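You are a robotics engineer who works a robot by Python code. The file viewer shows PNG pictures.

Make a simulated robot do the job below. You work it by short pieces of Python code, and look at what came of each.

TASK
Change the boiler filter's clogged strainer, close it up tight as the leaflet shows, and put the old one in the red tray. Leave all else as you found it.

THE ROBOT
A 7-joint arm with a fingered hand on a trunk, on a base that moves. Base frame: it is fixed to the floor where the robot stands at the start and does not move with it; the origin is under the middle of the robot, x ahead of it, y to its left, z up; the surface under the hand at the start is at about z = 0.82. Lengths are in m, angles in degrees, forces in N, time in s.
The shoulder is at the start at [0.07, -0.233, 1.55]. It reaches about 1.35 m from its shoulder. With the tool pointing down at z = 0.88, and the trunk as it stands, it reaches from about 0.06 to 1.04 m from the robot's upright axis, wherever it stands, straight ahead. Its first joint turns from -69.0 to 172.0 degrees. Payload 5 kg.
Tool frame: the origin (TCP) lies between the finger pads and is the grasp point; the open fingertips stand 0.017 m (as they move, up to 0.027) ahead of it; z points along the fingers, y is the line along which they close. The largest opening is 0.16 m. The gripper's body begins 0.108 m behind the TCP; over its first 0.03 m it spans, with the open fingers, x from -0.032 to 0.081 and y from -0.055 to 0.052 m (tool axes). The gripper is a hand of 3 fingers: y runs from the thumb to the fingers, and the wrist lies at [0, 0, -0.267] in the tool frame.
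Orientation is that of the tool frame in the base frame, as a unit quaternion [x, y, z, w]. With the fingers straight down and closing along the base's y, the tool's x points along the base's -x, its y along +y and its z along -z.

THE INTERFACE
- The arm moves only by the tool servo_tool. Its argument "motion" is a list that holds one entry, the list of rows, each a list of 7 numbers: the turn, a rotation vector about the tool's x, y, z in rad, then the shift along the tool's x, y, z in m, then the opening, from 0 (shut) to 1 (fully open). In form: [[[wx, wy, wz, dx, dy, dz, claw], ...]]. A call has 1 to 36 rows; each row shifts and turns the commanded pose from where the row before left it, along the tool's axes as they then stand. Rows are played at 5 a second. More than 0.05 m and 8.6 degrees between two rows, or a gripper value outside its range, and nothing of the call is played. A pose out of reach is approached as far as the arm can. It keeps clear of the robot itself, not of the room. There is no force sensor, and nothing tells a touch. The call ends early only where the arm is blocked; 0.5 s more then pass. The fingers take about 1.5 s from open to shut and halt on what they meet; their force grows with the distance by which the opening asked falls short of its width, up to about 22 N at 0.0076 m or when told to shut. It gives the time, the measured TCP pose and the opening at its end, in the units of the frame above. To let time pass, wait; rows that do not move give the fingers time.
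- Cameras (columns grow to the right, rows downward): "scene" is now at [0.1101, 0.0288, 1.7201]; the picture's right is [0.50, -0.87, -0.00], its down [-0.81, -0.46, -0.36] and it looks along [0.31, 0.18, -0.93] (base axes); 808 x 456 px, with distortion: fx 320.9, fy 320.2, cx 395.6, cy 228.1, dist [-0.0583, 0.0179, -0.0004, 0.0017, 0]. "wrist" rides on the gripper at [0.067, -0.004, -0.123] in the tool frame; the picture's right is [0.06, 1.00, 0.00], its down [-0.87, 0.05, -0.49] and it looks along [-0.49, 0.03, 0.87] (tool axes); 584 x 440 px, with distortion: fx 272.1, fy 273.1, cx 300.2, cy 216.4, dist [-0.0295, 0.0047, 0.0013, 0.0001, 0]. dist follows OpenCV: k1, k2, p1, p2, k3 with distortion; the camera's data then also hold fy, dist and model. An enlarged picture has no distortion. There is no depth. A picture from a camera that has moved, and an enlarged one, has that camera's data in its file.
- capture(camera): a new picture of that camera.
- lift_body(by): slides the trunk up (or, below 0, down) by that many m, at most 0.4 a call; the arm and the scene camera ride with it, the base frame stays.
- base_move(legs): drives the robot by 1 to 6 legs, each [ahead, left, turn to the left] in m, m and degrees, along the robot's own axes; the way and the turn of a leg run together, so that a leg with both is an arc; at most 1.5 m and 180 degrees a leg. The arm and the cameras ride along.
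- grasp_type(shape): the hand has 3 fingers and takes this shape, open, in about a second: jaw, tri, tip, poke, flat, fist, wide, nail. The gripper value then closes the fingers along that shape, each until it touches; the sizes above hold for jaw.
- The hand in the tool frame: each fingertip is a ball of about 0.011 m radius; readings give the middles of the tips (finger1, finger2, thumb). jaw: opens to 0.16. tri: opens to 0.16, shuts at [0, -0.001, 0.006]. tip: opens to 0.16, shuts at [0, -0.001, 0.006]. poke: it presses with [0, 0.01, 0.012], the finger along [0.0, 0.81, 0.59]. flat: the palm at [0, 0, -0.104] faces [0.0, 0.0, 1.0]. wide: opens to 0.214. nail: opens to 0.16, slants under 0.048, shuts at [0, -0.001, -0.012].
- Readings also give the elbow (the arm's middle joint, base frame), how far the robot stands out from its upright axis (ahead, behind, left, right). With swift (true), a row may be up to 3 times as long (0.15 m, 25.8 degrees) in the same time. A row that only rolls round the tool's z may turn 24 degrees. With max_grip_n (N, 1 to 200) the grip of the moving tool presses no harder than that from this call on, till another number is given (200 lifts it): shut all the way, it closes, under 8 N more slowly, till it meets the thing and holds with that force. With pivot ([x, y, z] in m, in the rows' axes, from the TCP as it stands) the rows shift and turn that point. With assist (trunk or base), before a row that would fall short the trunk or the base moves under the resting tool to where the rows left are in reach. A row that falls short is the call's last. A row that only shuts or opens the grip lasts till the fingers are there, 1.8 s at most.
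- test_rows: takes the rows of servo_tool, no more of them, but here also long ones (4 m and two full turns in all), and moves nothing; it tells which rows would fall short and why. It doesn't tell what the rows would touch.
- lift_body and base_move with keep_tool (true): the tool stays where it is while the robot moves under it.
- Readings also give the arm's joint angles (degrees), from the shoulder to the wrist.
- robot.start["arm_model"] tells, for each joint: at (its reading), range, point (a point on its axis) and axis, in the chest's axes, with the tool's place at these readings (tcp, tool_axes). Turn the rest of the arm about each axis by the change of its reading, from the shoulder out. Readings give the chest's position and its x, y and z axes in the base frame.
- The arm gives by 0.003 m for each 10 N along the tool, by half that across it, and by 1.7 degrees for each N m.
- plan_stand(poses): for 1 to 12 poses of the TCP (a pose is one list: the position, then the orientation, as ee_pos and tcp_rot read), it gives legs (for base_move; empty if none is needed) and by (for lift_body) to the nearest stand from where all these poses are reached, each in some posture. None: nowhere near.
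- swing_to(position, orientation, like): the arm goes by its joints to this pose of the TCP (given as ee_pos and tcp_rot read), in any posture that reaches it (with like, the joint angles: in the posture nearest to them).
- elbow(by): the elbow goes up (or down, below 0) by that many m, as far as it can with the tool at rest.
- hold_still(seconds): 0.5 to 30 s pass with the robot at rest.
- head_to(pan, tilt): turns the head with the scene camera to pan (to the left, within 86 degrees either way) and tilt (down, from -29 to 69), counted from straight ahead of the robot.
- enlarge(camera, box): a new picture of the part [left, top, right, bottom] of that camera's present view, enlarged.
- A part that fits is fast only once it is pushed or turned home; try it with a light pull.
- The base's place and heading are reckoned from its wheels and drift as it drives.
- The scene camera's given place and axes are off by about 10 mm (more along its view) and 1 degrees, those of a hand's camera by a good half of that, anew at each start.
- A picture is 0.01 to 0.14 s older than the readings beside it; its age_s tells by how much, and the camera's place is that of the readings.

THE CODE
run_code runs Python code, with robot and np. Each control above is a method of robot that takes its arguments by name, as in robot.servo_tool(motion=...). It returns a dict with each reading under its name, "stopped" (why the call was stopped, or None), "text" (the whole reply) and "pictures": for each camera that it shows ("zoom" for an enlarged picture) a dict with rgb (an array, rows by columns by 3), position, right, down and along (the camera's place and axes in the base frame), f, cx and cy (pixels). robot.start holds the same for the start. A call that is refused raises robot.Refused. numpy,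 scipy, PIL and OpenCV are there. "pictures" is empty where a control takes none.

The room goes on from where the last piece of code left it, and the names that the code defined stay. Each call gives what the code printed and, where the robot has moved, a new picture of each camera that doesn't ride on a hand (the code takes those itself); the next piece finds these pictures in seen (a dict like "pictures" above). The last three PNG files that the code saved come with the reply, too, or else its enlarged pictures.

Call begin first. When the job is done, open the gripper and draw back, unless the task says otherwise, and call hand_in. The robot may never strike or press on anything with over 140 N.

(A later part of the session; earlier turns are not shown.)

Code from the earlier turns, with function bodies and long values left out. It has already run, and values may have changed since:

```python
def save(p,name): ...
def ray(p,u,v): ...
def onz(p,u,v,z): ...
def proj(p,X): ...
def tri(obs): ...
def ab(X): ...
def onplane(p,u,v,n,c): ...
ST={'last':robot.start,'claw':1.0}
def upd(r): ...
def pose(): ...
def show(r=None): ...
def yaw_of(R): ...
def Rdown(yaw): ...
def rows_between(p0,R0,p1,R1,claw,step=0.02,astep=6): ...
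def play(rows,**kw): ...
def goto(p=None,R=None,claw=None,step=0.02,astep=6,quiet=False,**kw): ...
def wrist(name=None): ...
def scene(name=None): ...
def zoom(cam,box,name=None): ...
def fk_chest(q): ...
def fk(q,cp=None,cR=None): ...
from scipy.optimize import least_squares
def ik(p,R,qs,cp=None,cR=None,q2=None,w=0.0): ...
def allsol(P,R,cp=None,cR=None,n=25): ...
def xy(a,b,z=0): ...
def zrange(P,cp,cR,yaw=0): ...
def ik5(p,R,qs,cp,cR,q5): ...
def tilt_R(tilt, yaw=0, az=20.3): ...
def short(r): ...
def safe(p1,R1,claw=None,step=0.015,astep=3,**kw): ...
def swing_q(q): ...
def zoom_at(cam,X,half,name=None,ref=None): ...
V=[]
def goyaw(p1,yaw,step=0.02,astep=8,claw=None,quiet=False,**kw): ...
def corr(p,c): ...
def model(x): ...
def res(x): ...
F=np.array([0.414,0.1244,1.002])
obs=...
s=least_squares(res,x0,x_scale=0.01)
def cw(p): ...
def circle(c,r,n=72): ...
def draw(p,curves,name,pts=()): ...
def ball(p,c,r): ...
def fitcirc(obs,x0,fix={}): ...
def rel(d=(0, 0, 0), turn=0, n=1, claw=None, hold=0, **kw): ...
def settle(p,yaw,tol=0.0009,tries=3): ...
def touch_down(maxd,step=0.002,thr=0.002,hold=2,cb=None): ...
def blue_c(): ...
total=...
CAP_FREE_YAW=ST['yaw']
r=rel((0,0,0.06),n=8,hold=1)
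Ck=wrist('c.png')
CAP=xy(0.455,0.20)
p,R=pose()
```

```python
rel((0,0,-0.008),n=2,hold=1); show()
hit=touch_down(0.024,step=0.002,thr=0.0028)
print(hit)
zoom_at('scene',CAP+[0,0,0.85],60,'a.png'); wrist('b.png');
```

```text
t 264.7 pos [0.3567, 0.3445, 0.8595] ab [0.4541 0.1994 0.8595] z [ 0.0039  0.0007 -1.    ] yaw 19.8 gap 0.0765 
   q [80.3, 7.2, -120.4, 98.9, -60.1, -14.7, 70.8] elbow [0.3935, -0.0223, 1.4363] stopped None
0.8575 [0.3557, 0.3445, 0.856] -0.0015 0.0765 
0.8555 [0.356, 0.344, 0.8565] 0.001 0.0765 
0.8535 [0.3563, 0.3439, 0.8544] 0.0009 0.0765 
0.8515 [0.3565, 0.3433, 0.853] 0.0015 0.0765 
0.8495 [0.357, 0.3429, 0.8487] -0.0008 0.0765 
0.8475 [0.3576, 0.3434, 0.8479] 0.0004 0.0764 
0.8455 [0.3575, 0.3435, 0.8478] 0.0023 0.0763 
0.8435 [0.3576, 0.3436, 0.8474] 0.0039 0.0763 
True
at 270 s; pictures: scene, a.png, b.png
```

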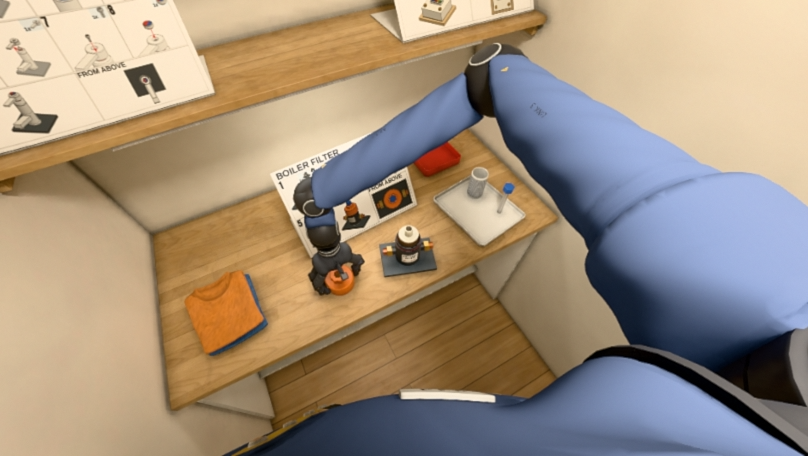

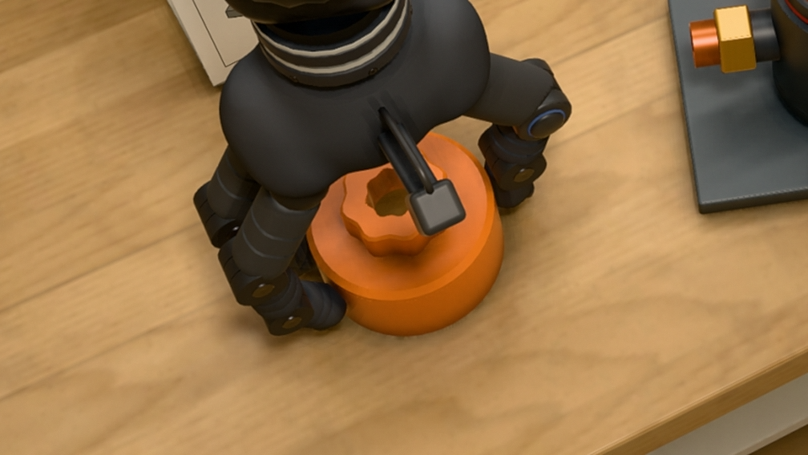

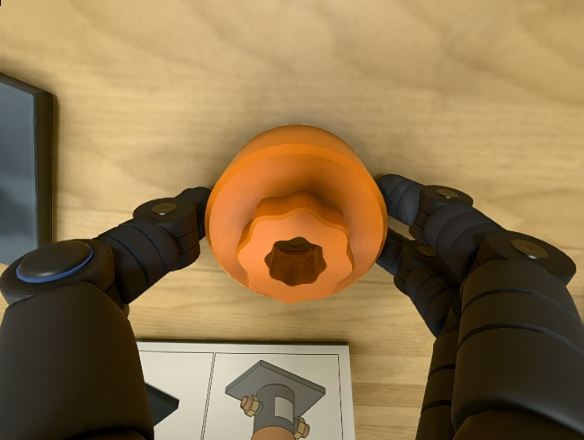

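```python
rel((0,0,0.0035),hold=1)
r=rel(claw=0.55,hold=1); r=rel(claw=0.68,hold=1); show(r)
CAPP=np.array(r['ee_pos']); CAPYAW=19.8
rel((0,0,0.06),n=5); rel((0,0,0.15),n=6,hold=1)
goyaw([F[0]-0.02,F[1]+0.09,1.06],0,claw=1.0); rel(hold=1)
O1=zoom_at('wrist',[F[0],F[1],0.93],100,'a.png')
goyaw([F[0]-0.02,F[1]-0.09,1.06],0); rel(hold=1)
O2=zoom_at('wrist',[F[0],F[1],0.93],100,'b.png')
O3=zoom_at('scene',[F[0],F[1],0.92],60,'c.png')
```

```text
t 277.6 pos [0.3554, 0.3446, 0.8471] ab [0.4529 0.1999 0.8471] z [ 0.0039  0.0007 -1.    ] yaw 19.8 gap 0.1042 
   q [79.5, 6.7, -121.3, 97.8, -59.1, -15.0, 70.1] elbow [0.39, -0.0182, 1.4311] stopped None
t 283.3 pos [0.3919, 0.2148, 1.06] ab [0.4421 0.0655 1.06  ] z [-0.006  0.    -1.   ] yaw -0.0 gap 0.1599 
   q [94.3, 23.9, -112.8, 115.4, -69.4, -5.3, 89.8] elbow [0.3709, -0.1776, 1.5778] stopped None
t 286.5 pos [0.3952, 0.0348, 1.0633] ab [ 0.3827 -0.1045  1.0633] z [ 0.002 -0.008 -1.   ] yaw -0.0 gap 0.1599 
   q [98.3, 42.2, -117.3, 120.5, -68.6, -5.9, 75.8] elbow [0.2779, -0.3345, 1.5899] stopped None
at 287 s; pictures: scene, a.png, b.png, c.png
```

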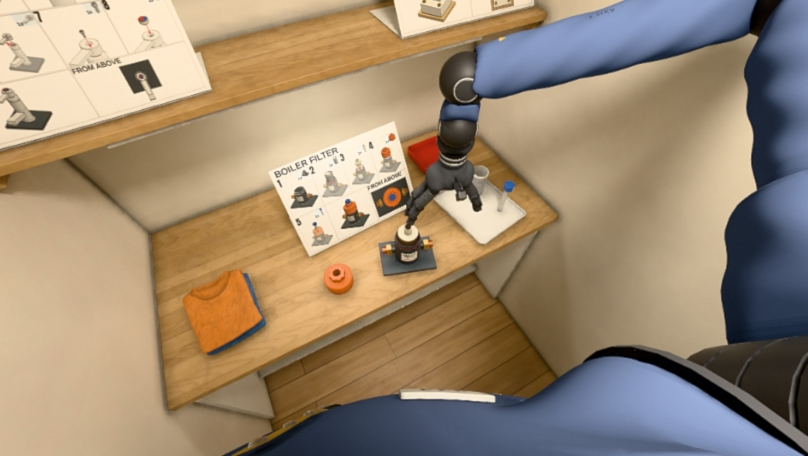

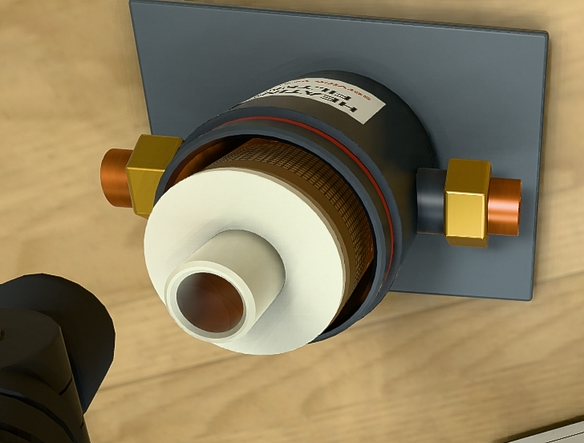

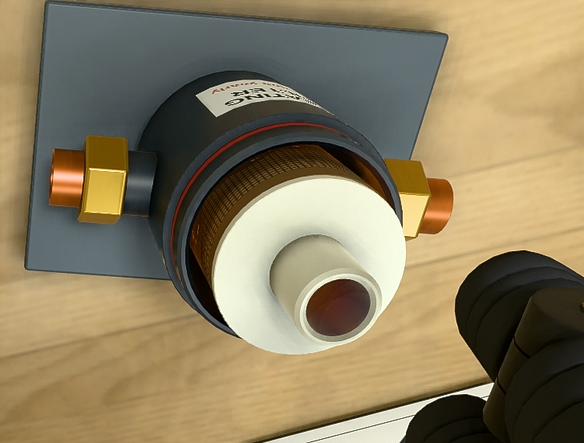

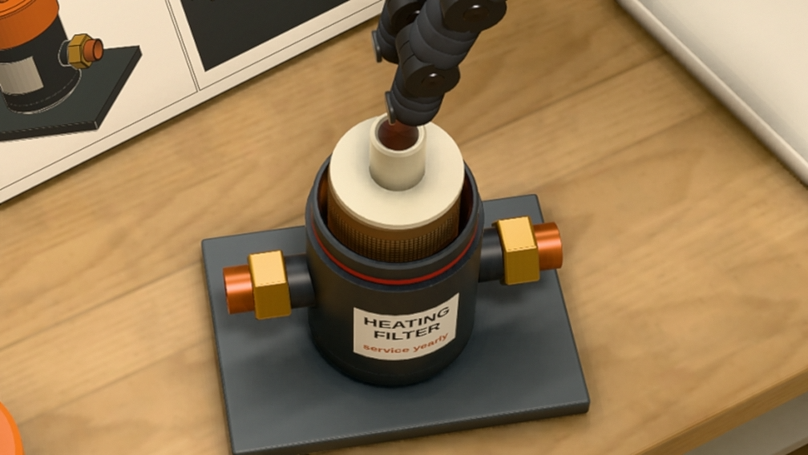

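```python
a,b=cw(O1),cw(O2)
neck=fitcirc([(a,[(177,298),(245,308),(205,272),(213,333)]),(b,[(306,310),(370,303),(342,279),(334,337)])],[.414,.124,.99,.008])
necko=fitcirc([(a,[(164,292),(254,305),(203,261),(213,343)]),(b,[(296,310),(382,300),(342,268),(334,346)])],[.414,.124,.99,.011])
fl=fitcirc([(a,[(144,240),(343,280),(230,167),(255,354)]),(b,[(213,280),(406,243),(322,176),(297,354)])],[.414,.124,.96,.028])
nb=fitcirc([(a,[(237,230),(286,275),(270,241)]),(b,[(316,235),(270,278),(284,248)])],[.414,.124,.96,.011],fix=dict(r=necko[3]))
rim=fitcirc([(a,[(255,136),(376,245),(340,172),(200,148),(355,303)]),(b,[(290,141),(187,245),(222,172),(360,157),(207,305)])],[.414,.124,.93,.033])
draw(a,[circle(c[:3],c[3]) for c in (neck,necko,fl,rim)],'a.png')
```

```text
circle [0.4111 0.1234 0.991  0.0088] res [ 0.2  0.3 -2.   2.1 -0.6 -0.1  2.2 -2.1]
circle [0.4107 0.1233 0.9916 0.0117] res [-0.3 -0.1 -2.1  2.6 -0.7  0.   2.9 -2.1]
circle [0.4104 0.1233 0.9652 0.0288] res [-0.6 -0.6 -1.2  2.3 -0.4 -0.1  2.  -1.5]
circle [0.411  0.1234 0.9651 0.0117] res [-2.2  0.1 -0.5  2.1 -0.7  0.8]
circle [0.4101 0.1235 0.9413 0.0329] res [-4.3  0.8 -1.9 -0.7 -0.   2.  -0.3  2.5  2.6 -0.6]
at 287 s; pictures: a.png
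```

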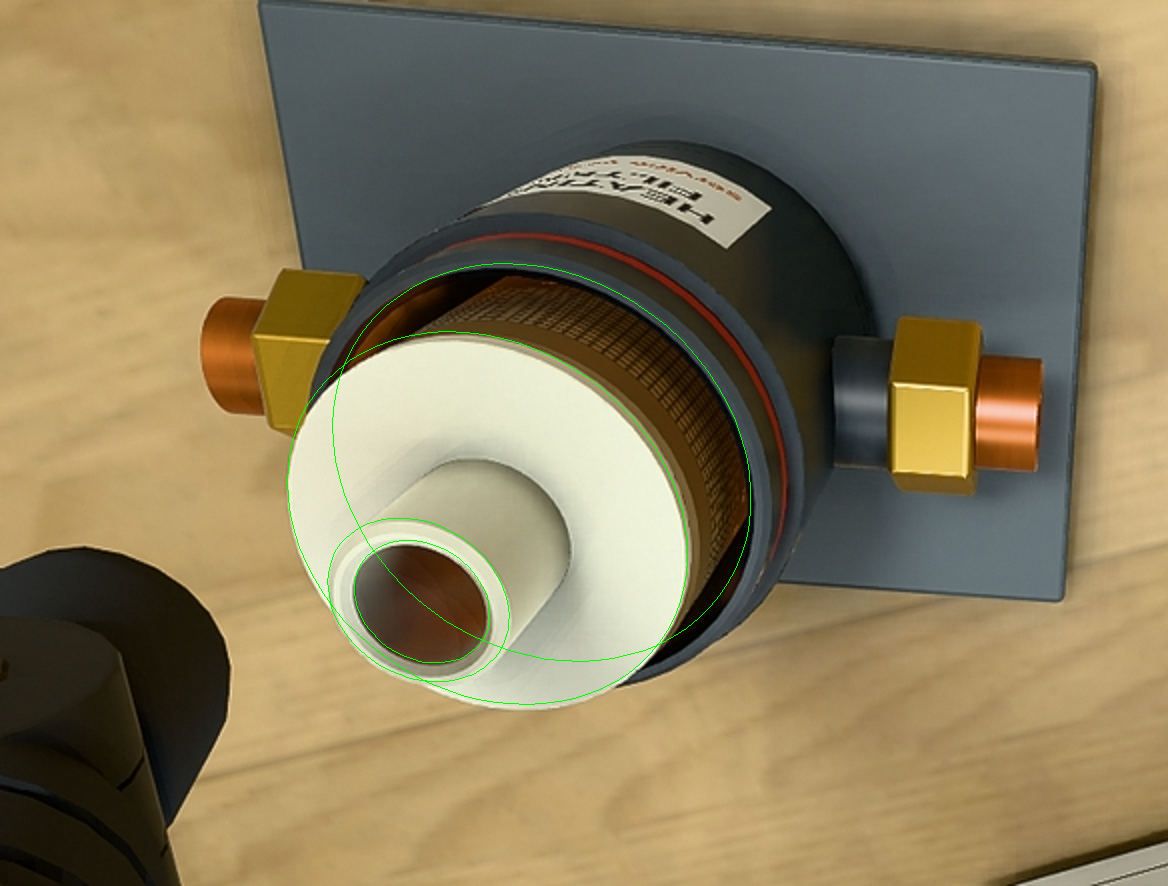

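```python
D=model(s.x)
for p_,k,uv in [(a,'P1',(548,31)),(a,'P2',(532,300)),(b,'P0',(46,1)),(b,'P1',(448,34)),(b,'P3',(25,269))]:
    print(k,onz(p_,*uv,0.830)-D[k])
print(ST['last']['robot x, y, heading'],ST['last']['chest position'],ST['last']['chest axes'])
goyaw([F[0],F[1],1.08],0); settle([F[0],F[1],1.08],0)
O4=zoom_at('wrist',F-[0,0,0.05],130,'a.png')
goyaw([F[0],F[1],1.08],180); settle([F[0],F[1],1.08],180)
O5=zoom_at('wrist',F-[0,0,0.05],130,'b.png')
```

```text
P1 [-0.0001 -0.0022  0.002 ]
P2 [ 0.0004 -0.0038  0.002 ]
P0 [-0.0032  0.0023  0.002 ]
P1 [-0.0004  0.0017  0.002 ]
P3 [-0.0039  0.0002  0.002 ]
[-0.2246, 0.2508, -0.1] [-0.2203, 0.2439, 1.5426] [[1.0, -0.0001, -0.0044], [0.0001, 1.0, 0.0041], [0.0044, -0.0041, 1.0]]
t 288.5 pos [0.415, 0.1244, 1.0785] ab [ 0.4324 -0.0273  1.0785] z [ 0.     0.002 -1.   ] yaw -0.0 gap 0.1599 
   q [96.9, 33.1, -114.0, 116.8, -69.4, -4.2, 81.8] elbow [0.3279, -0.2624, 1.5949] stopped None
t 290.5 pos [0.4142, 0.1244, 1.0793] ab [ 0.4316 -0.027   1.0793] z [ 0.     0.004 -1.   ] yaw -0.0 gap 0.1599 
   q [96.9, 33.2, -113.9, 117.0, -69.4, -4.2, 81.9] elbow [0.3298, -0.2611, 1.5942] stopped None
t 295.7 pos [0.4141, 0.1258, 1.0801] ab [ 0.432  -0.0257  1.0801] z [ 0.    -0.002 -1.   ] yaw -180.0 gap 0.1599 
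   q [104.8, 29.4, -125.1, 117.8, -60.0, -1.1, -96.0] elbow [0.3353, -0.233, 1.6593] stopped None
t 299.7 pos [0.4131, 0.125, 1.0799] ab [ 0.4308 -0.0261  1.0799] z [ 0.004 -0.006 -1.   ] yaw -179.8 gap 0.1599 
   q [104.9, 29.3, -125.1, 117.9, -60.1, -1.4, -96.0] elbow [0.3371, -0.2321, 1.6597] stopped None
at 300 s; pictures: scene, a.png, b.png
```

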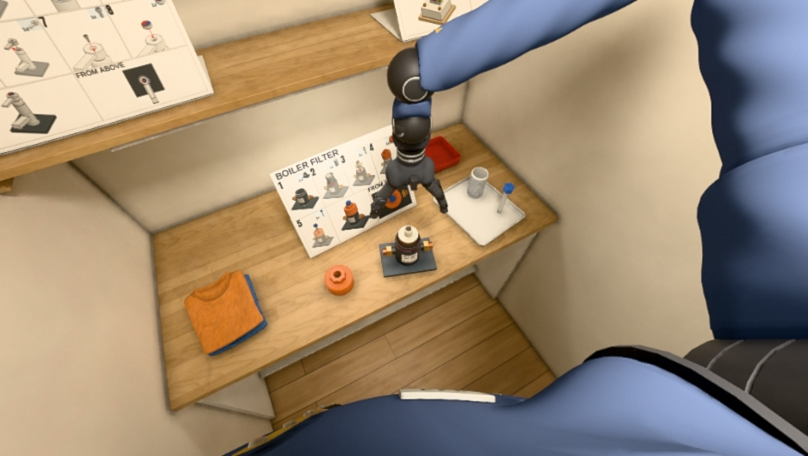

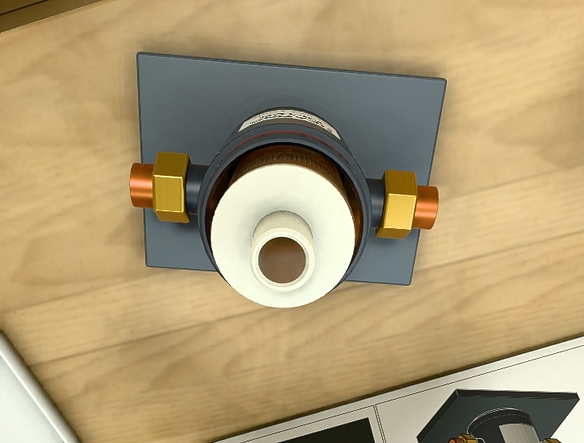

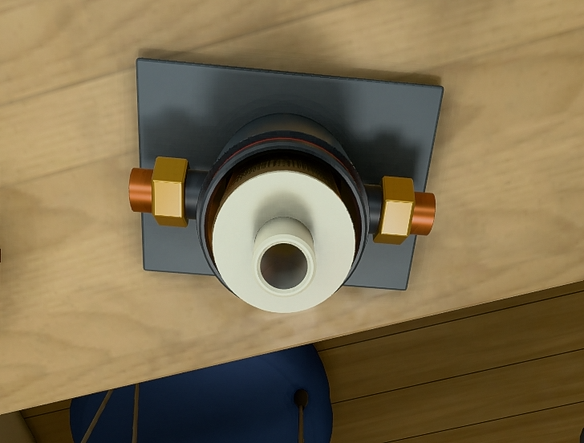

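```python
def fitplate(obs):
    def f(v):
        x=s.x.copy(); x[11:13]=v[:2]; x[14]=v[2]; x[13]=v[3]; D=model(x)
        return np.concatenate([proj(cw(p_),D[k])[0]-uv for p_,o in obs for k,uv in o.items()])
    q=least_squares(f,[.414,.124,0.017,0.83],x_scale=0.01); print('plate',q.x[:2],np.degrees(q.x[2]),q.x[3],np.round(q.fun,1)); return q.x
fitplate([(V[0],{k:v for k,v in obs[1].items() if k[0]=='P'}),(V[2],{k:v for k,v in obs[3].items() if k[0]=='P'})])
PL=fitplate([(O4,dict(P0=(137,52),P1=(447,79),P2=(413,285),P3=(146,266))),(O5,dict(P2=(136,57),P3=(443,86),P0=(407,290),P1=(143,270)))])
a4,a5=cw(O4),cw(O5)
neck2=fitcirc([(a4,[(258,260),(306,260),(282,237),(282,284)]),(a5,[(260,266),(308,266),(284,243),(284,290)])],[.414,.124,.99,.008])
fl2=fitcirc([(a4,[(211,238),(355,236),(284,165),(282,308)]),(a5,[(213,243),(356,242),(286,170),(284,313)])],[.414,.124,.96,.028])
rim2=fitcirc([(a4,[(204,222),(364,222),(286,144)]),(a5,[(204,228),(363,228),(286,151)])],[.414,.124,.94,.033])
```

```text
plate [0.4142 0.1245] 1.0171381428580524 0.829985401985305 [-0.4  0.1  0.3 -0.3  0.  -0.1  1.3 -0.5 -0.8 -0.5  1.5 -0.1 -0.7  0.4
  1.1 -0.4]
plate [0.413  0.1246] 0.13731778218153676 0.8298040422900881 [ 1.9  1.1  1.7  0.3 -1.   0.4  2.4  0.8  1.3  1.2  2.   0.6  0.4  0.5
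  1.6  0.4]
circle [0.4129 0.124  0.9877 0.0089] res [ 1.4 -1.8  0.1 -0.   1.5 -1.6  0.3  0.2]
circle [0.4131 0.1239 0.9602 0.0294] res [ 1.  -1.4  0.1 -0.   0.8 -1.6  0.5  0.5]
circle [0.4128 0.1242 0.9434 0.0345] res [ 1.4 -1.3  0.   1.3 -1.4  0.1]
at 300 s; pictures: none, as the robot has not moved
```

```python
F=np.array([0.413,0.1242,1.0])
goyaw([F[0],F[1],1.03],0,claw=0.3); settle([F[0],F[1],1.03],0,tol=0.0012)
goyaw([F[0],F[1],0.985],0,step=0.008); settle([F[0],F[1],0.985],0)
zoom('wrist',[200,110,400,260],'a.png')
r=rel(claw=0.0,hold=3,max_grip_n=14); show(r); print(r['fingertips'])
zoom('wrist',[200,110,400,260],'b.png')
for i in range(3):
    r=rel((0,0,0.002),hold=2); print(r['ee_pos'],r['finger_gap'],r['fingertips'])
zoom('scene',[350,195,470,263],'c.png');
```

```text
t 305.0 pos [0.4134, 0.1227, 1.0294] ab [ 0.4303 -0.0283  1.0294] z [-0.004  0.    -1.   ] yaw -0.2 gap 0.048 
   q [90.6, 33.4, -112.0, 114.2, -70.1, -8.3, 79.3] elbow [0.3318, -0.2635, 1.541] stopped None
t 308.7 pos [0.413, 0.1263, 1.0297] ab [ 0.4312 -0.0248  1.0297] z [-0.006  0.004 -1.   ] yaw 0.1 gap 0.048 
   q [90.5, 33.3, -111.8, 114.0, -70.0, -8.1, 79.1] elbow [0.332, -0.2604, 1.5416] stopped None
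t 310.7 pos [0.414, 0.1218, 0.9843] ab [ 0.4305 -0.0294  0.9843] z [ 0.    -0.006 -1.   ] yaw 0.1 gap 0.048 
   q [87.7, 32.5, -113.7, 111.6, -67.7, -11.1, 77.3] elbow [0.3333, -0.2538, 1.5164] stopped None
t 314.6 pos [0.4138, 0.124, 0.9848] ab [ 0.4311 -0.0273  0.9848] z [-0.004 -0.004 -1.   ] yaw -0.5 gap 0.048 
   q [87.6, 32.5, -113.5, 111.6, -67.8, -11.0, 77.8] elbow [0.3322, -0.2569, 1.5182] stopped None
t 316.8 pos [0.4138, 0.124, 0.9846] ab [ 0.4311 -0.0273  0.9846] z [-0.004 -0.004 -1.   ] yaw -0.5 gap 0.0134 
   q [87.6, 32.5, -113.6, 111.6, -67.8, -11.0, 77.8] elbow [0.3322, -0.2569, 1.5182] stopped None
[[0.0162, 0.0163, 0.0058], [-0.015, 0.0147, 0.0061], [-0.0002, -0.0187, 0.0044]]
[0.414, 0.1232, 0.9867] 0.0135 [[0.0162, 0.0163, 0.0058], [-0.015, 0.0147, 0.0061], [-0.0002, -0.0187, 0.0044]]
[0.4129, 0.1244, 0.9891] 0.0135 [[0.0162, 0.0163, 0.0058], [-0.015, 0.0147, 0.0061], [-0.0002, -0.0187, 0.0044]]
[0.4142, 0.1227, 0.9903] 0.0135 [[0.0162, 0.0163, 0.0058], [-0.015, 0.0147, 0.0061], [-0.0002, -0.0187, 0.0044]]
at 319 s; pictures: scene, a.png, b.png, c.png
```

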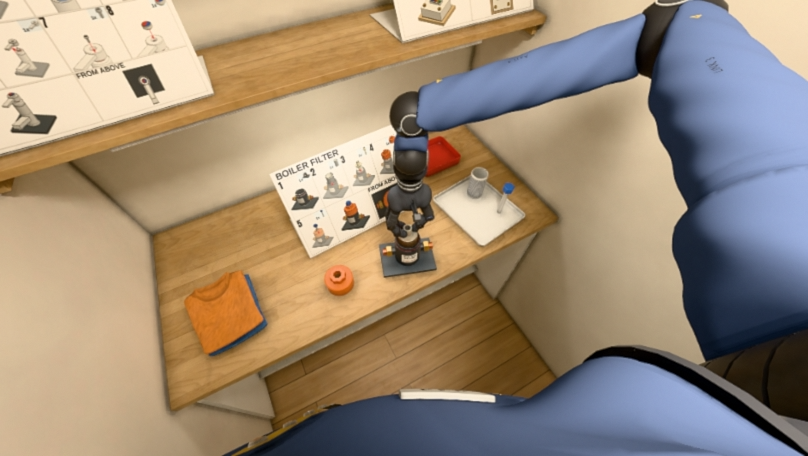

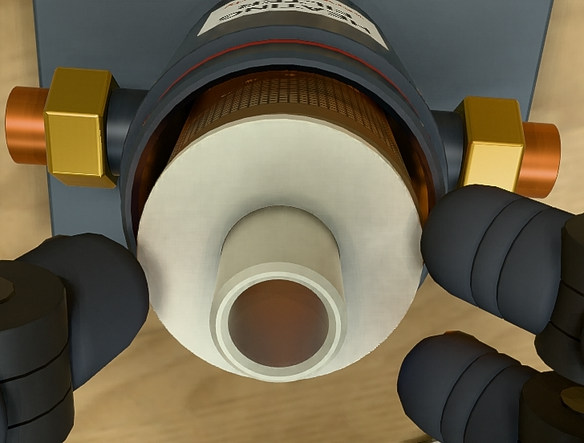

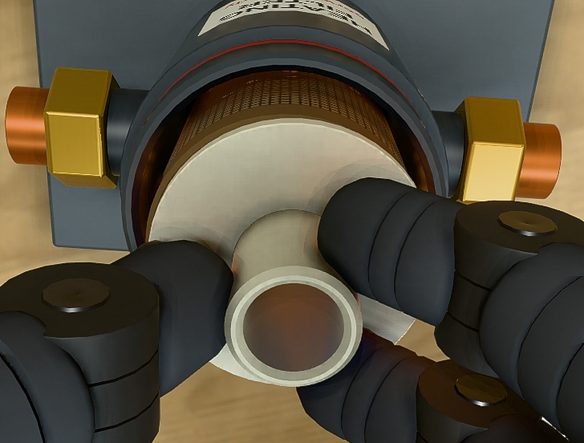

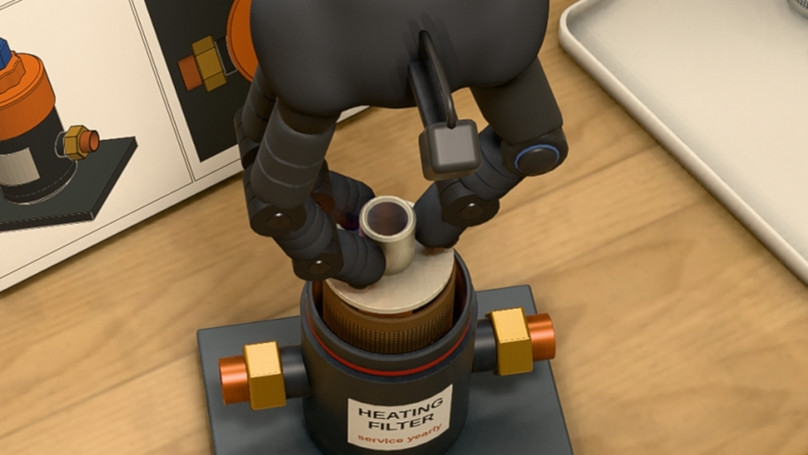

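```python
r=rel((0,0,0.03),n=6,hold=1); show(r)
zoom('scene',[340,175,480,254],'a.png')
r=rel((0,0,0.10),n=12,hold=1); show(r)
Zs1=zoom('scene',[335,175,485,260],'b.png'); Zs1['tcp']=pose(); Zs2=zoom('wrist',[200,80,400,260],'c.png'); Zs2['tcp']=pose()
```

```text
t 320.8 pos [0.4141, 0.1231, 1.0218] ab [ 0.4311 -0.0282  1.0218] z [-0.004 -0.004 -1.   ] yaw -0.5 gap 0.0131 
   q [89.8, 33.2, -111.9, 113.6, -70.1, -9.0, 79.3] elbow [0.3297, -0.2603, 1.5362] stopped None
t 323.7 pos [0.4132, 0.1247, 1.1211] ab [ 0.4308 -0.0264  1.1211] z [-0.004 -0.004 -1.   ] yaw -0.5 gap 0.0131 
   q [100.7, 33.5, -112.6, 118.7, -71.6, -0.2, 83.8] elbow [0.3271, -0.2638, 1.6203] stopped None
at 324 s; pictures: scene, a.png, b.png, c.png
```

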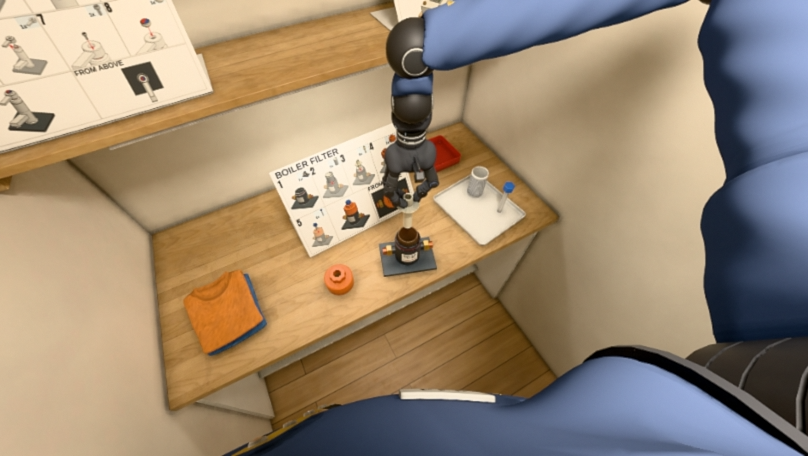

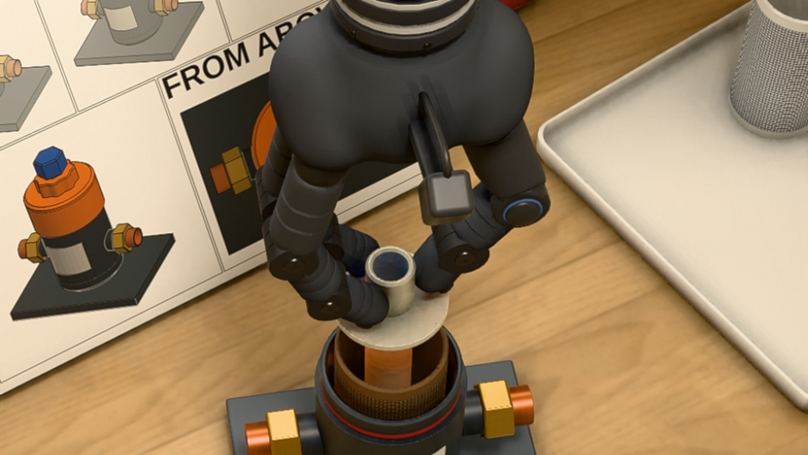

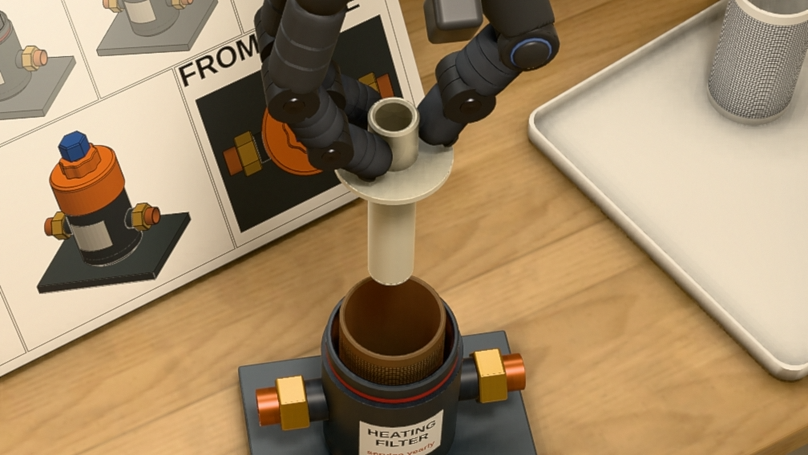

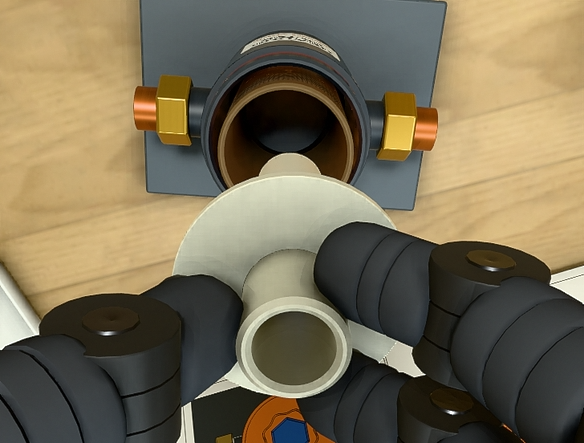

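```python
SLV=xy(0.50,-0.185)
goyaw(SLV+[0,0,1.12],50,step=0.015,astep=5)
goyaw(SLV+[0,0,0.96],50,step=0.012); settle(SLV+[0,0,0.95],50,tol=0.002)
zoom_at('scene',SLV+[0,0,0.88],70,'a.png'); Zw=zoom('wrist',[200,80,400,260],'b.png')
```

```text
t 326.6 pos [0.5339, 0.001, 1.12] ab [ 0.5011 -0.1843  1.12  ] z [ 0.0027 -0.001  -1.    ] yaw 50.2 gap 0.013 
   q [104.5, 39.0, -120.2, 103.5, -67.2, 5.7, 12.4] elbow [0.289, -0.3115, 1.6445] stopped None
t 329.8 pos [0.5335, -0.0013, 0.9611] ab [ 0.4999 -0.1863  0.9611] z [ 0.0054  0.0025 -1.    ] yaw 50.2 gap 0.013 
   q [93.6, 36.4, -123.7, 97.0, -58.1, -1.3, 9.3] elbow [0.3135, -0.2905, 1.5493] stopped None
t 333.8 pos [0.5324, 0.0009, 0.9508] ab [ 0.4996 -0.1839  0.9508] z [-0.0071  0.0011 -1.    ] yaw 50.2 gap 0.0133 
   q [91.8, 35.5, -123.8, 95.4, -57.6, -1.5, 8.8] elbow [0.3179, -0.2843, 1.5452] stopped None
at 334 s; pictures: scene, a.png, b.png
```

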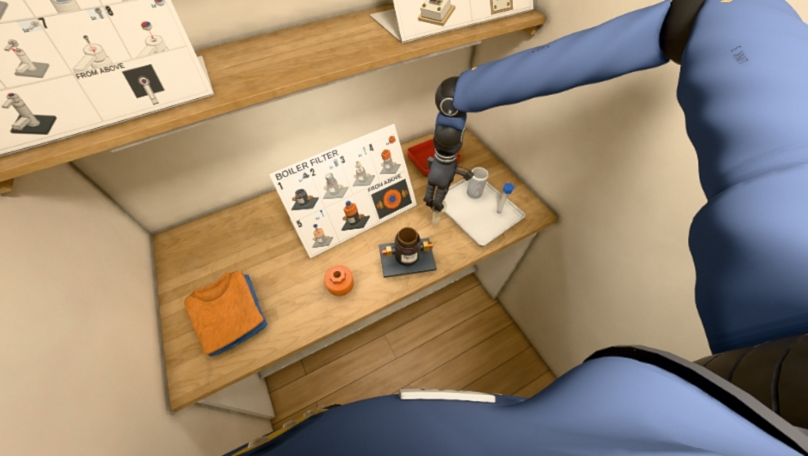

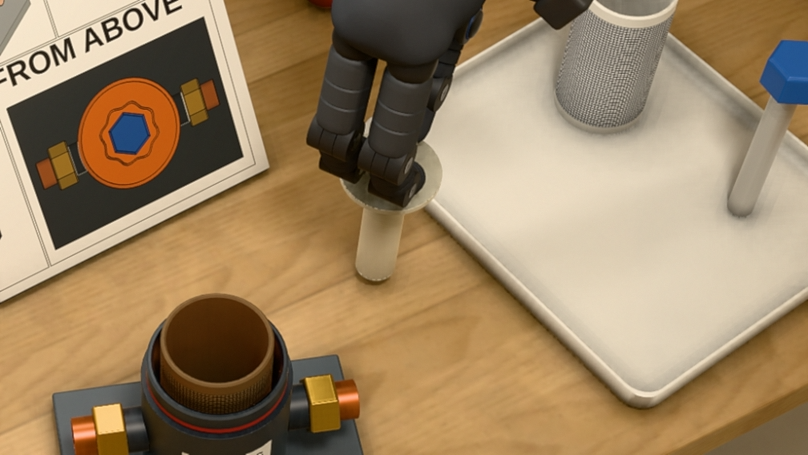

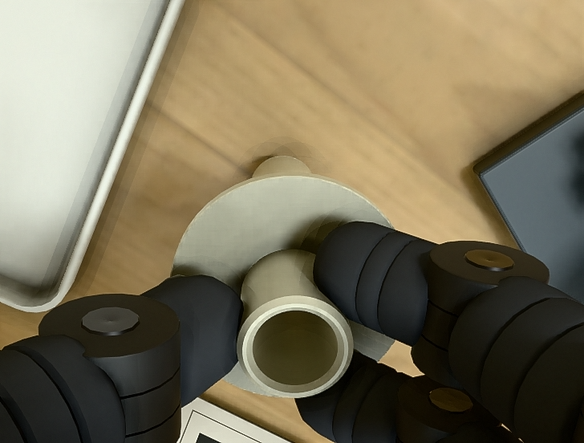

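```python
hit=touch_down(0.026,step=0.002,thr=0.0024); print(hit)
zoom_at('scene',SLV+[0,0,0.87],50,'a.png'); Zw=zoom('wrist',[200,80,400,260],'b.png')
tp,tR=pose(); pc=cw(Zw); head=onz(pc,295,346,tp[2]+0.005); print(head,tR.inv().apply(head-tp))
draw(pc,[circle([head[0],head[1],0.821],0.0117),circle(head,0.0117)],'b.png')
```

```text
0.9488 [0.5312, 0.0014, 0.9472] -0.0016 0.0133 
0.9468 [0.5307, 0.0024, 0.9449] -0.0019 0.0133 
0.9448 [0.5319, 0.0013, 0.9422] -0.0026 0.0133 
0.9428 [0.5316, 0.0013, 0.9419] -0.0009 0.0133 
0.9408 [0.5317, 0.0011, 0.9406] -0.0002 0.013 
0.9388 [0.5333, 0.0027, 0.9399] 0.0011 0.0131 
0.9368 [0.5336, 0.003, 0.9395] 0.0027 0.0136 
True
[0.5299 0.0032 0.9445] [ 0.0023  0.003  -0.005 ]
at 339 s; pictures: scene, a.png, b.png
```

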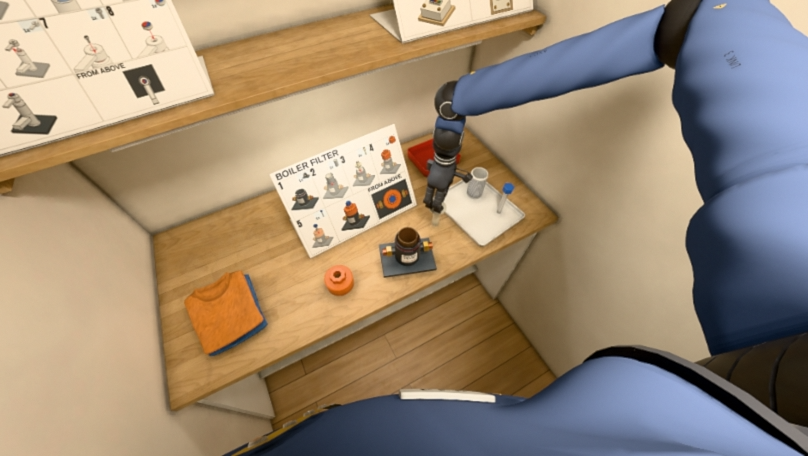

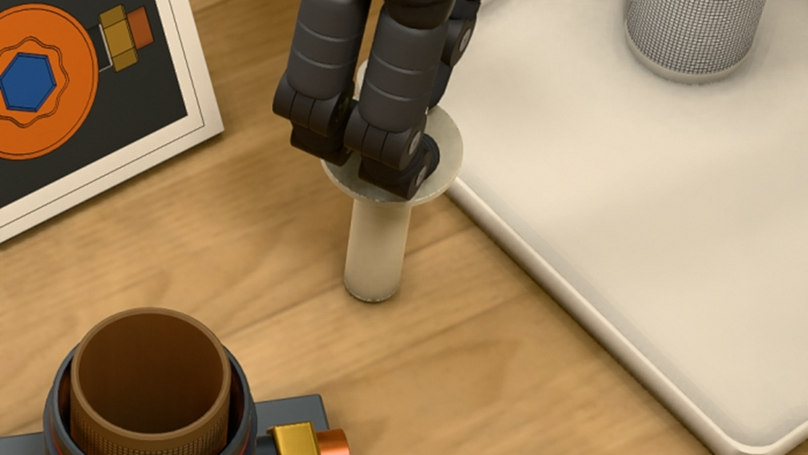

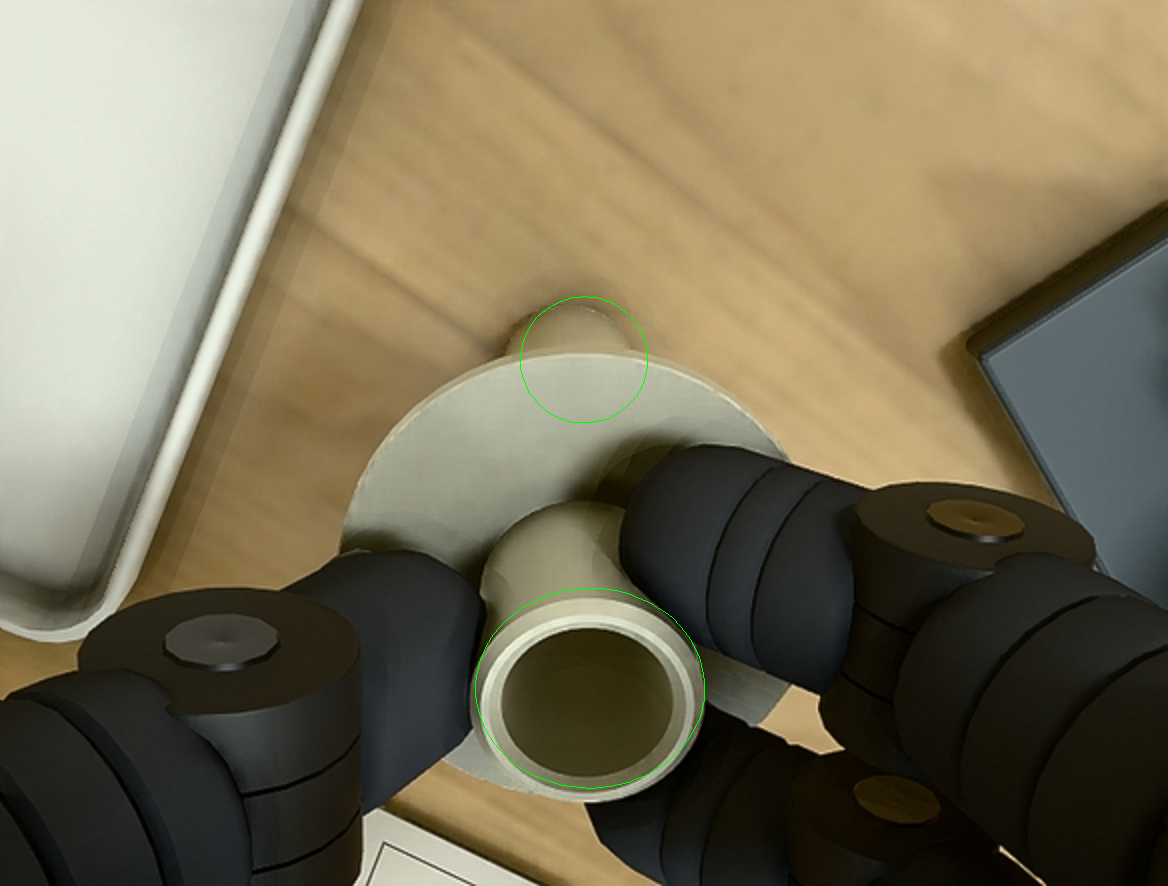

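```python
tp,tR=pose()
rel(tR.apply([0,-0.0015,0])+[0,0,0.0022],hold=2); show()
for c in [0.09,0.12,0.15,0.19]:
    r=rel(claw=c,hold=1); print(r['ee_pos'],r['finger_gap'])
robot.hold_still(seconds=1.0)
SLVP=np.array(r['ee_pos']); SLVYAW=50
zoom_at('scene',SLV+[0,0,0.87],50,'a.png'); Zsl=zoom('wrist',[200,80,400,260],'b.png'); Zsl['tcp']=pose()
```

```text
t 339.7 pos [0.5344, 0.001, 0.9396] ab [ 0.5016 -0.1845  0.9396] z [-0.0045  0.0001 -1.    ] yaw 50.2 gap 0.0135 
   q [90.9, 35.3, -123.7, 94.4, -57.1, -1.7, 8.2] elbow [0.3218, -0.2799, 1.5369] stopped None
[0.533, 0.0009, 0.9388] 0.0154
[0.5331, 0.0019, 0.9384] 0.02
[0.5331, 0.0019, 0.9383] 0.0231
[0.5331, 0.0019, 0.9383] 0.0297
at 344 s; pictures: scene, a.png, b.png
```

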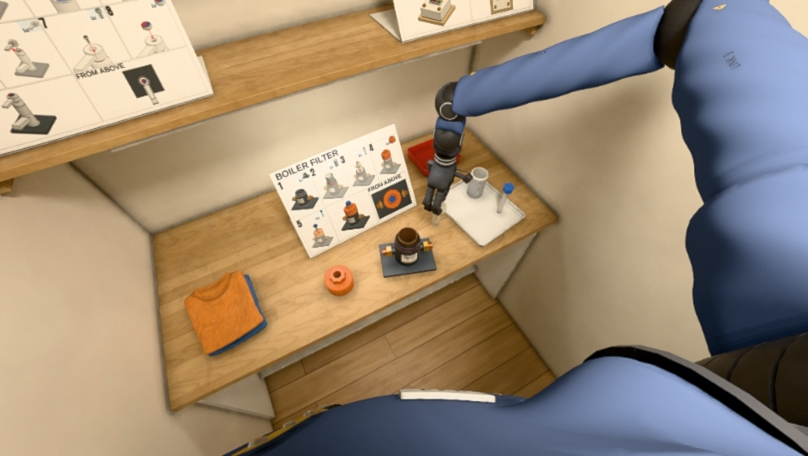

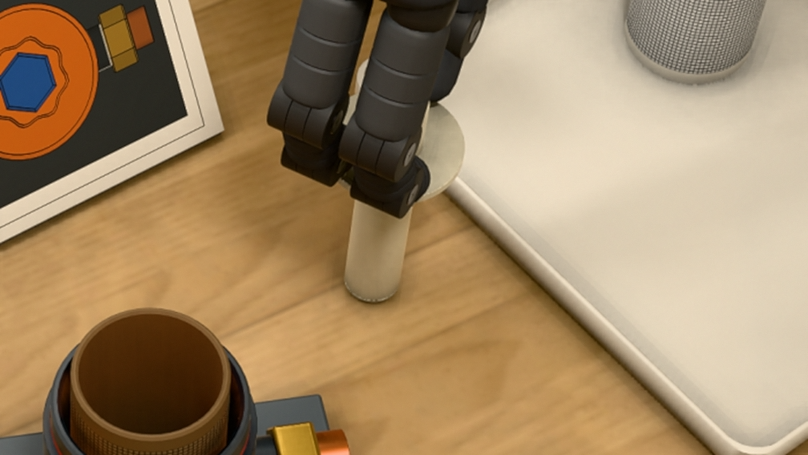

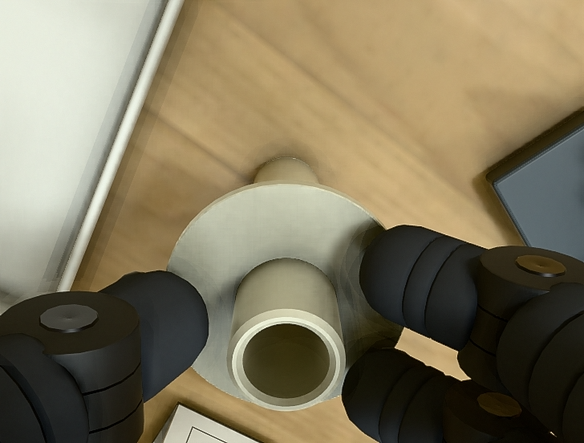

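```python
rel((0,0,0.005),n=1,hold=1); rel(claw=0.3,hold=1)
rel((0,0,0.03),n=4); rel((0,0,0.08),n=4,hold=1)
goyaw([F[0]-0.01,F[1]+0.07,1.04],0,claw=0.8); rel(hold=2)
O1=zoom_at('wrist',[F[0],F[1],0.93],90,'a.png')
goyaw([F[0]-0.01,F[1]-0.07,1.04],0); rel(hold=2)
O2=zoom_at('wrist',[F[0],F[1],0.93],90,'b.png')
Oold=zoom_at('scene',[F[0],F[1],0.92],60,'c.png')
```

```text
t 351.3 pos [0.4022, 0.1956, 1.0371] ab [0.4451 0.0439 1.0371] z [ 0.004 -0.    -1.   ] yaw -0.3 gap 0.1257 
   q [93.0, 25.9, -112.6, 114.4, -69.6, -6.7, 87.3] elbow [0.3634, -0.1977, 1.5575] stopped None
t 353.9 pos [0.402, 0.0536, 1.0407] ab [ 0.3956 -0.0892  1.0407] z [ 0.002  0.004 -1.   ] yaw -0.2 gap 0.1258 
   q [94.0, 40.4, -115.7, 117.8, -67.9, -8.2, 75.4] elbow [0.2937, -0.3204, 1.5687] stopped None
at 355 s; pictures: scene, a.png, b.png, c.png
```

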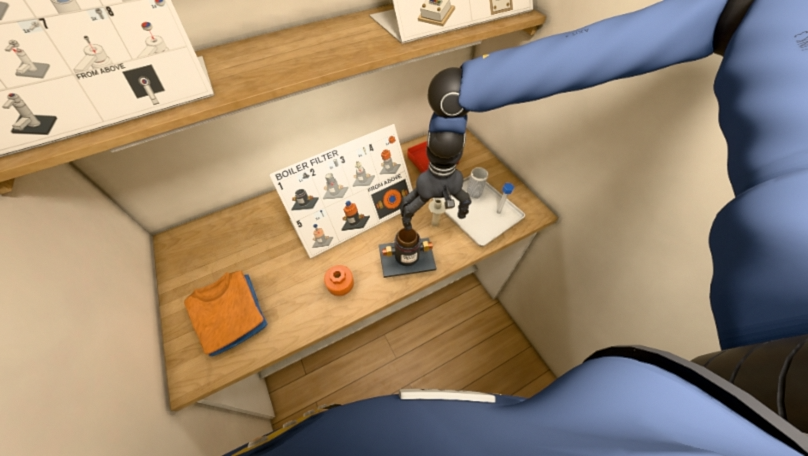

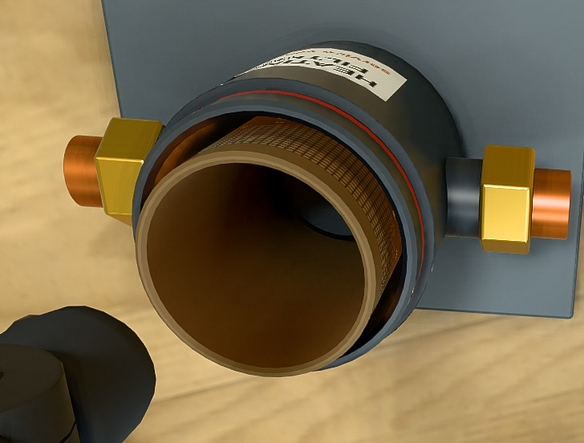

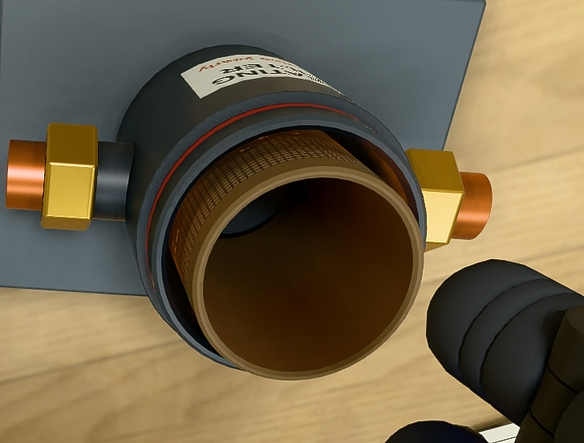

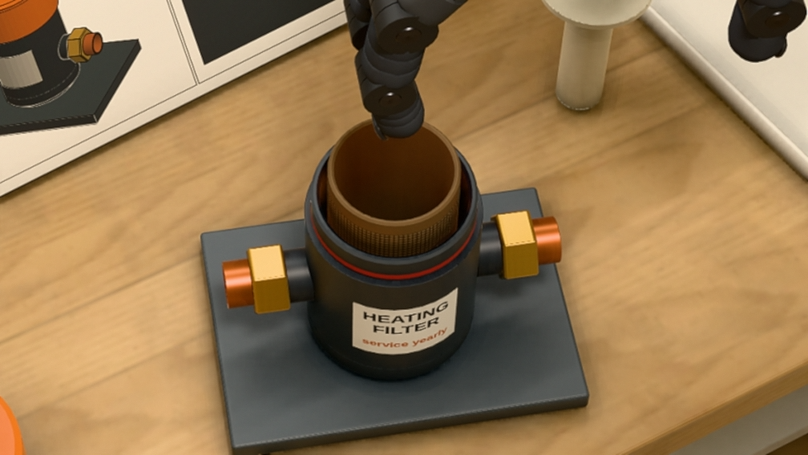

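```python
a,b=cw(O1),cw(O2)
st=fitcirc([(a,[(147,250),(366,280),(240,162),(268,372)]),(b,[(204,285),(413,255),(318,177),(295,372)])],[.413,.124,.96,.026])
rim=fitcirc([(a,[(252,114),(406,245),(360,150),(190,129),(385,315)]),(b,[(298,126),(162,255),(208,162),(375,143),(190,325)])],[.414,.124,.94,.033])
rimo=fitcirc([(a,[(252,105),(416,245),(366,143),(186,121),(393,320)]),(b,[(298,116),(153,255),(202,154),(380,135),(183,331)])],[.414,.124,.94,.036])
OLD_TOP=st.copy()
draw(a,[circle(c[:3],c[3]) for c in (st,rim,rimo)],'a.png')
```

```text
circle [0.4118 0.1252 0.9588 0.0263] res [-0.2 -0.2  0.4  3.2 -1.4 -1.1  1.2 -1.7]
circle [0.4107 0.1248 0.939  0.0335] res [-4.2  0.1  1.5  1.  -1.1 -1.7  1.7  0.9  2.8 -0.9]
circle [0.4111 0.1248 0.9378 0.0359] res [-4.8  0.1  1.1  0.6 -1.2 -0.9  1.1  1.5  3.2 -0.5]
at 355 s; pictures: a.png
```

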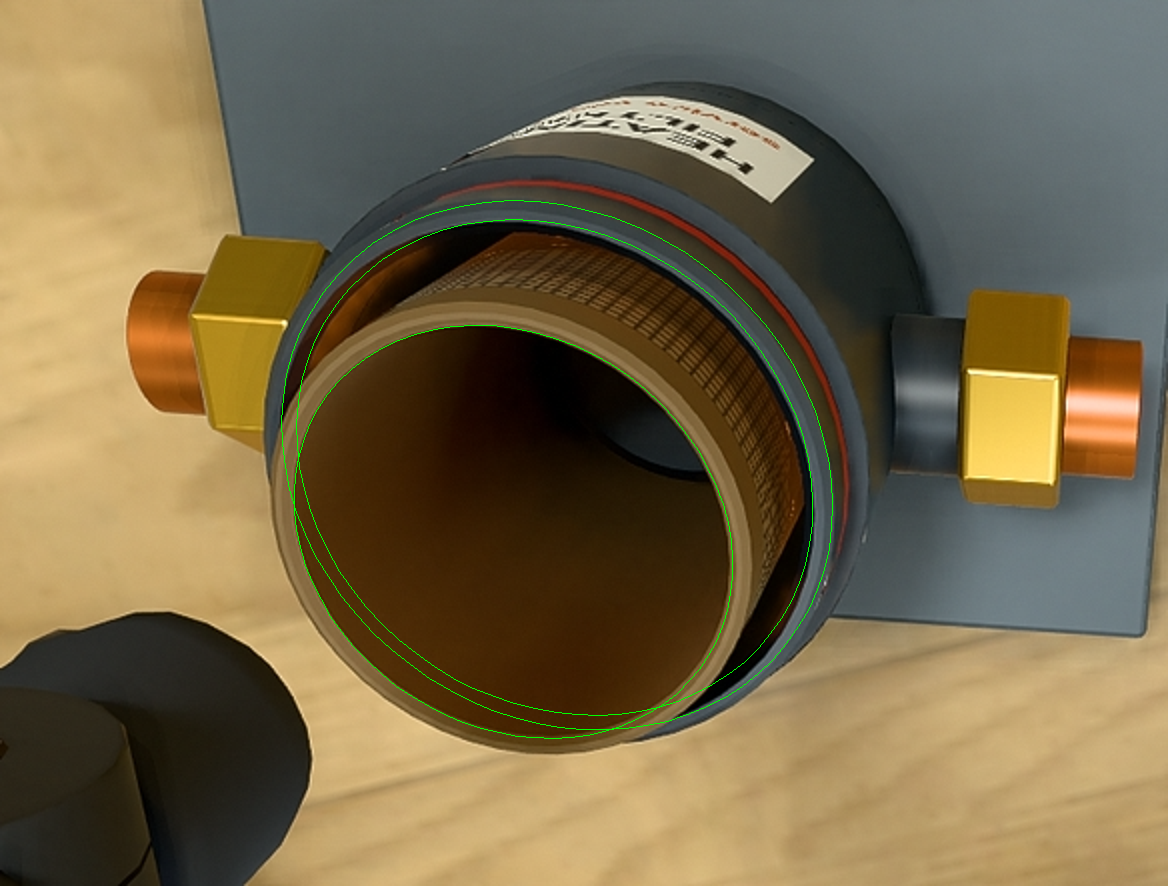

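```python
F=np.array([0.4125,0.1245,1.0])
goyaw([F[0],F[1],1.0],0,claw=0.52); rel(hold=2)
goyaw([F[0],F[1],0.958],0,step=0.008); settle([F[0],F[1],0.958],0,tol=0.0012)
G0=zoom('wrist',[170,90,430,286],'a.png'); G0['tcp']=pose()
r=rel(claw=0.0,hold=3,max_grip_n=12); show(r); print(r['fingertips'])
G1=zoom('wrist',[170,90,430,286],'b.png')
for i in range(3):
    r=rel((0,0,0.002),hold=2); print(r['ee_pos'],r['finger_gap'],r['fingertips'])
zoom('scene',[350,200,470,268],'c.png');
```

```text
t 356.1 pos [0.4125, 0.1246, 0.9987] ab [ 0.4301 -0.0262  0.9987] z [-0.002 -0.    -1.   ] yaw 0.2 gap 0.0833 
   q [89.9, 32.3, -115.1, 112.8, -66.7, -9.7, 78.3] elbow [0.338, -0.255, 1.5363] stopped None
t 358.4 pos [0.4137, 0.126, 0.9584] ab [ 0.4317 -0.0254  0.9584] z [-0.002  0.002 -1.   ] yaw 0.2 gap 0.0828 
   q [87.1, 31.4, -116.5, 110.0, -64.2, -11.9, 76.4] elbow [0.338, -0.2446, 1.5079] stopped None
t 360.5 pos [0.4126, 0.124, 0.9577] ab [ 0.43   -0.0268  0.9577] z [-0.004 -0.004 -1.   ] yaw -0.1 gap 0.0828 
   q [87.0, 31.4, -116.5, 110.1, -64.4, -11.9, 76.7] elbow [0.3364, -0.2413, 1.51] stopped None
t 362.9 pos [0.4126, 0.124, 0.9575] ab [ 0.43   -0.0268  0.9575] z [-0.004 -0.004 -1.   ] yaw -0.1 gap 0.0498 
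   q [87.0, 31.5, -116.5, 110.1, -64.4, -11.9, 76.7] elbow [0.3364, -0.2413, 1.51] stopped None
[[0.0152, 0.0361, 0.0064], [-0.0146, 0.0349, 0.0061], [0.0004, -0.0356, 0.005]]
[0.412, 0.1235, 0.9598] 0.0498 [[0.0152, 0.0361, 0.0064], [-0.0146, 0.0349, 0.0061], [0.0004, -0.0356, 0.005]]
[0.4123, 0.1229, 0.9615] 0.0498 [[0.0152, 0.0361, 0.0064], [-0.0146, 0.0349, 0.0061], [0.0004, -0.0356, 0.005]]
[0.4131, 0.1232, 0.9644] 0.0498 [[0.0152, 0.0361, 0.0064], [-0.0146, 0.0349, 0.0061], [0.0004, -0.0356, 0.005]]
at 365 s; pictures: scene, a.png, b.png, c.png
```

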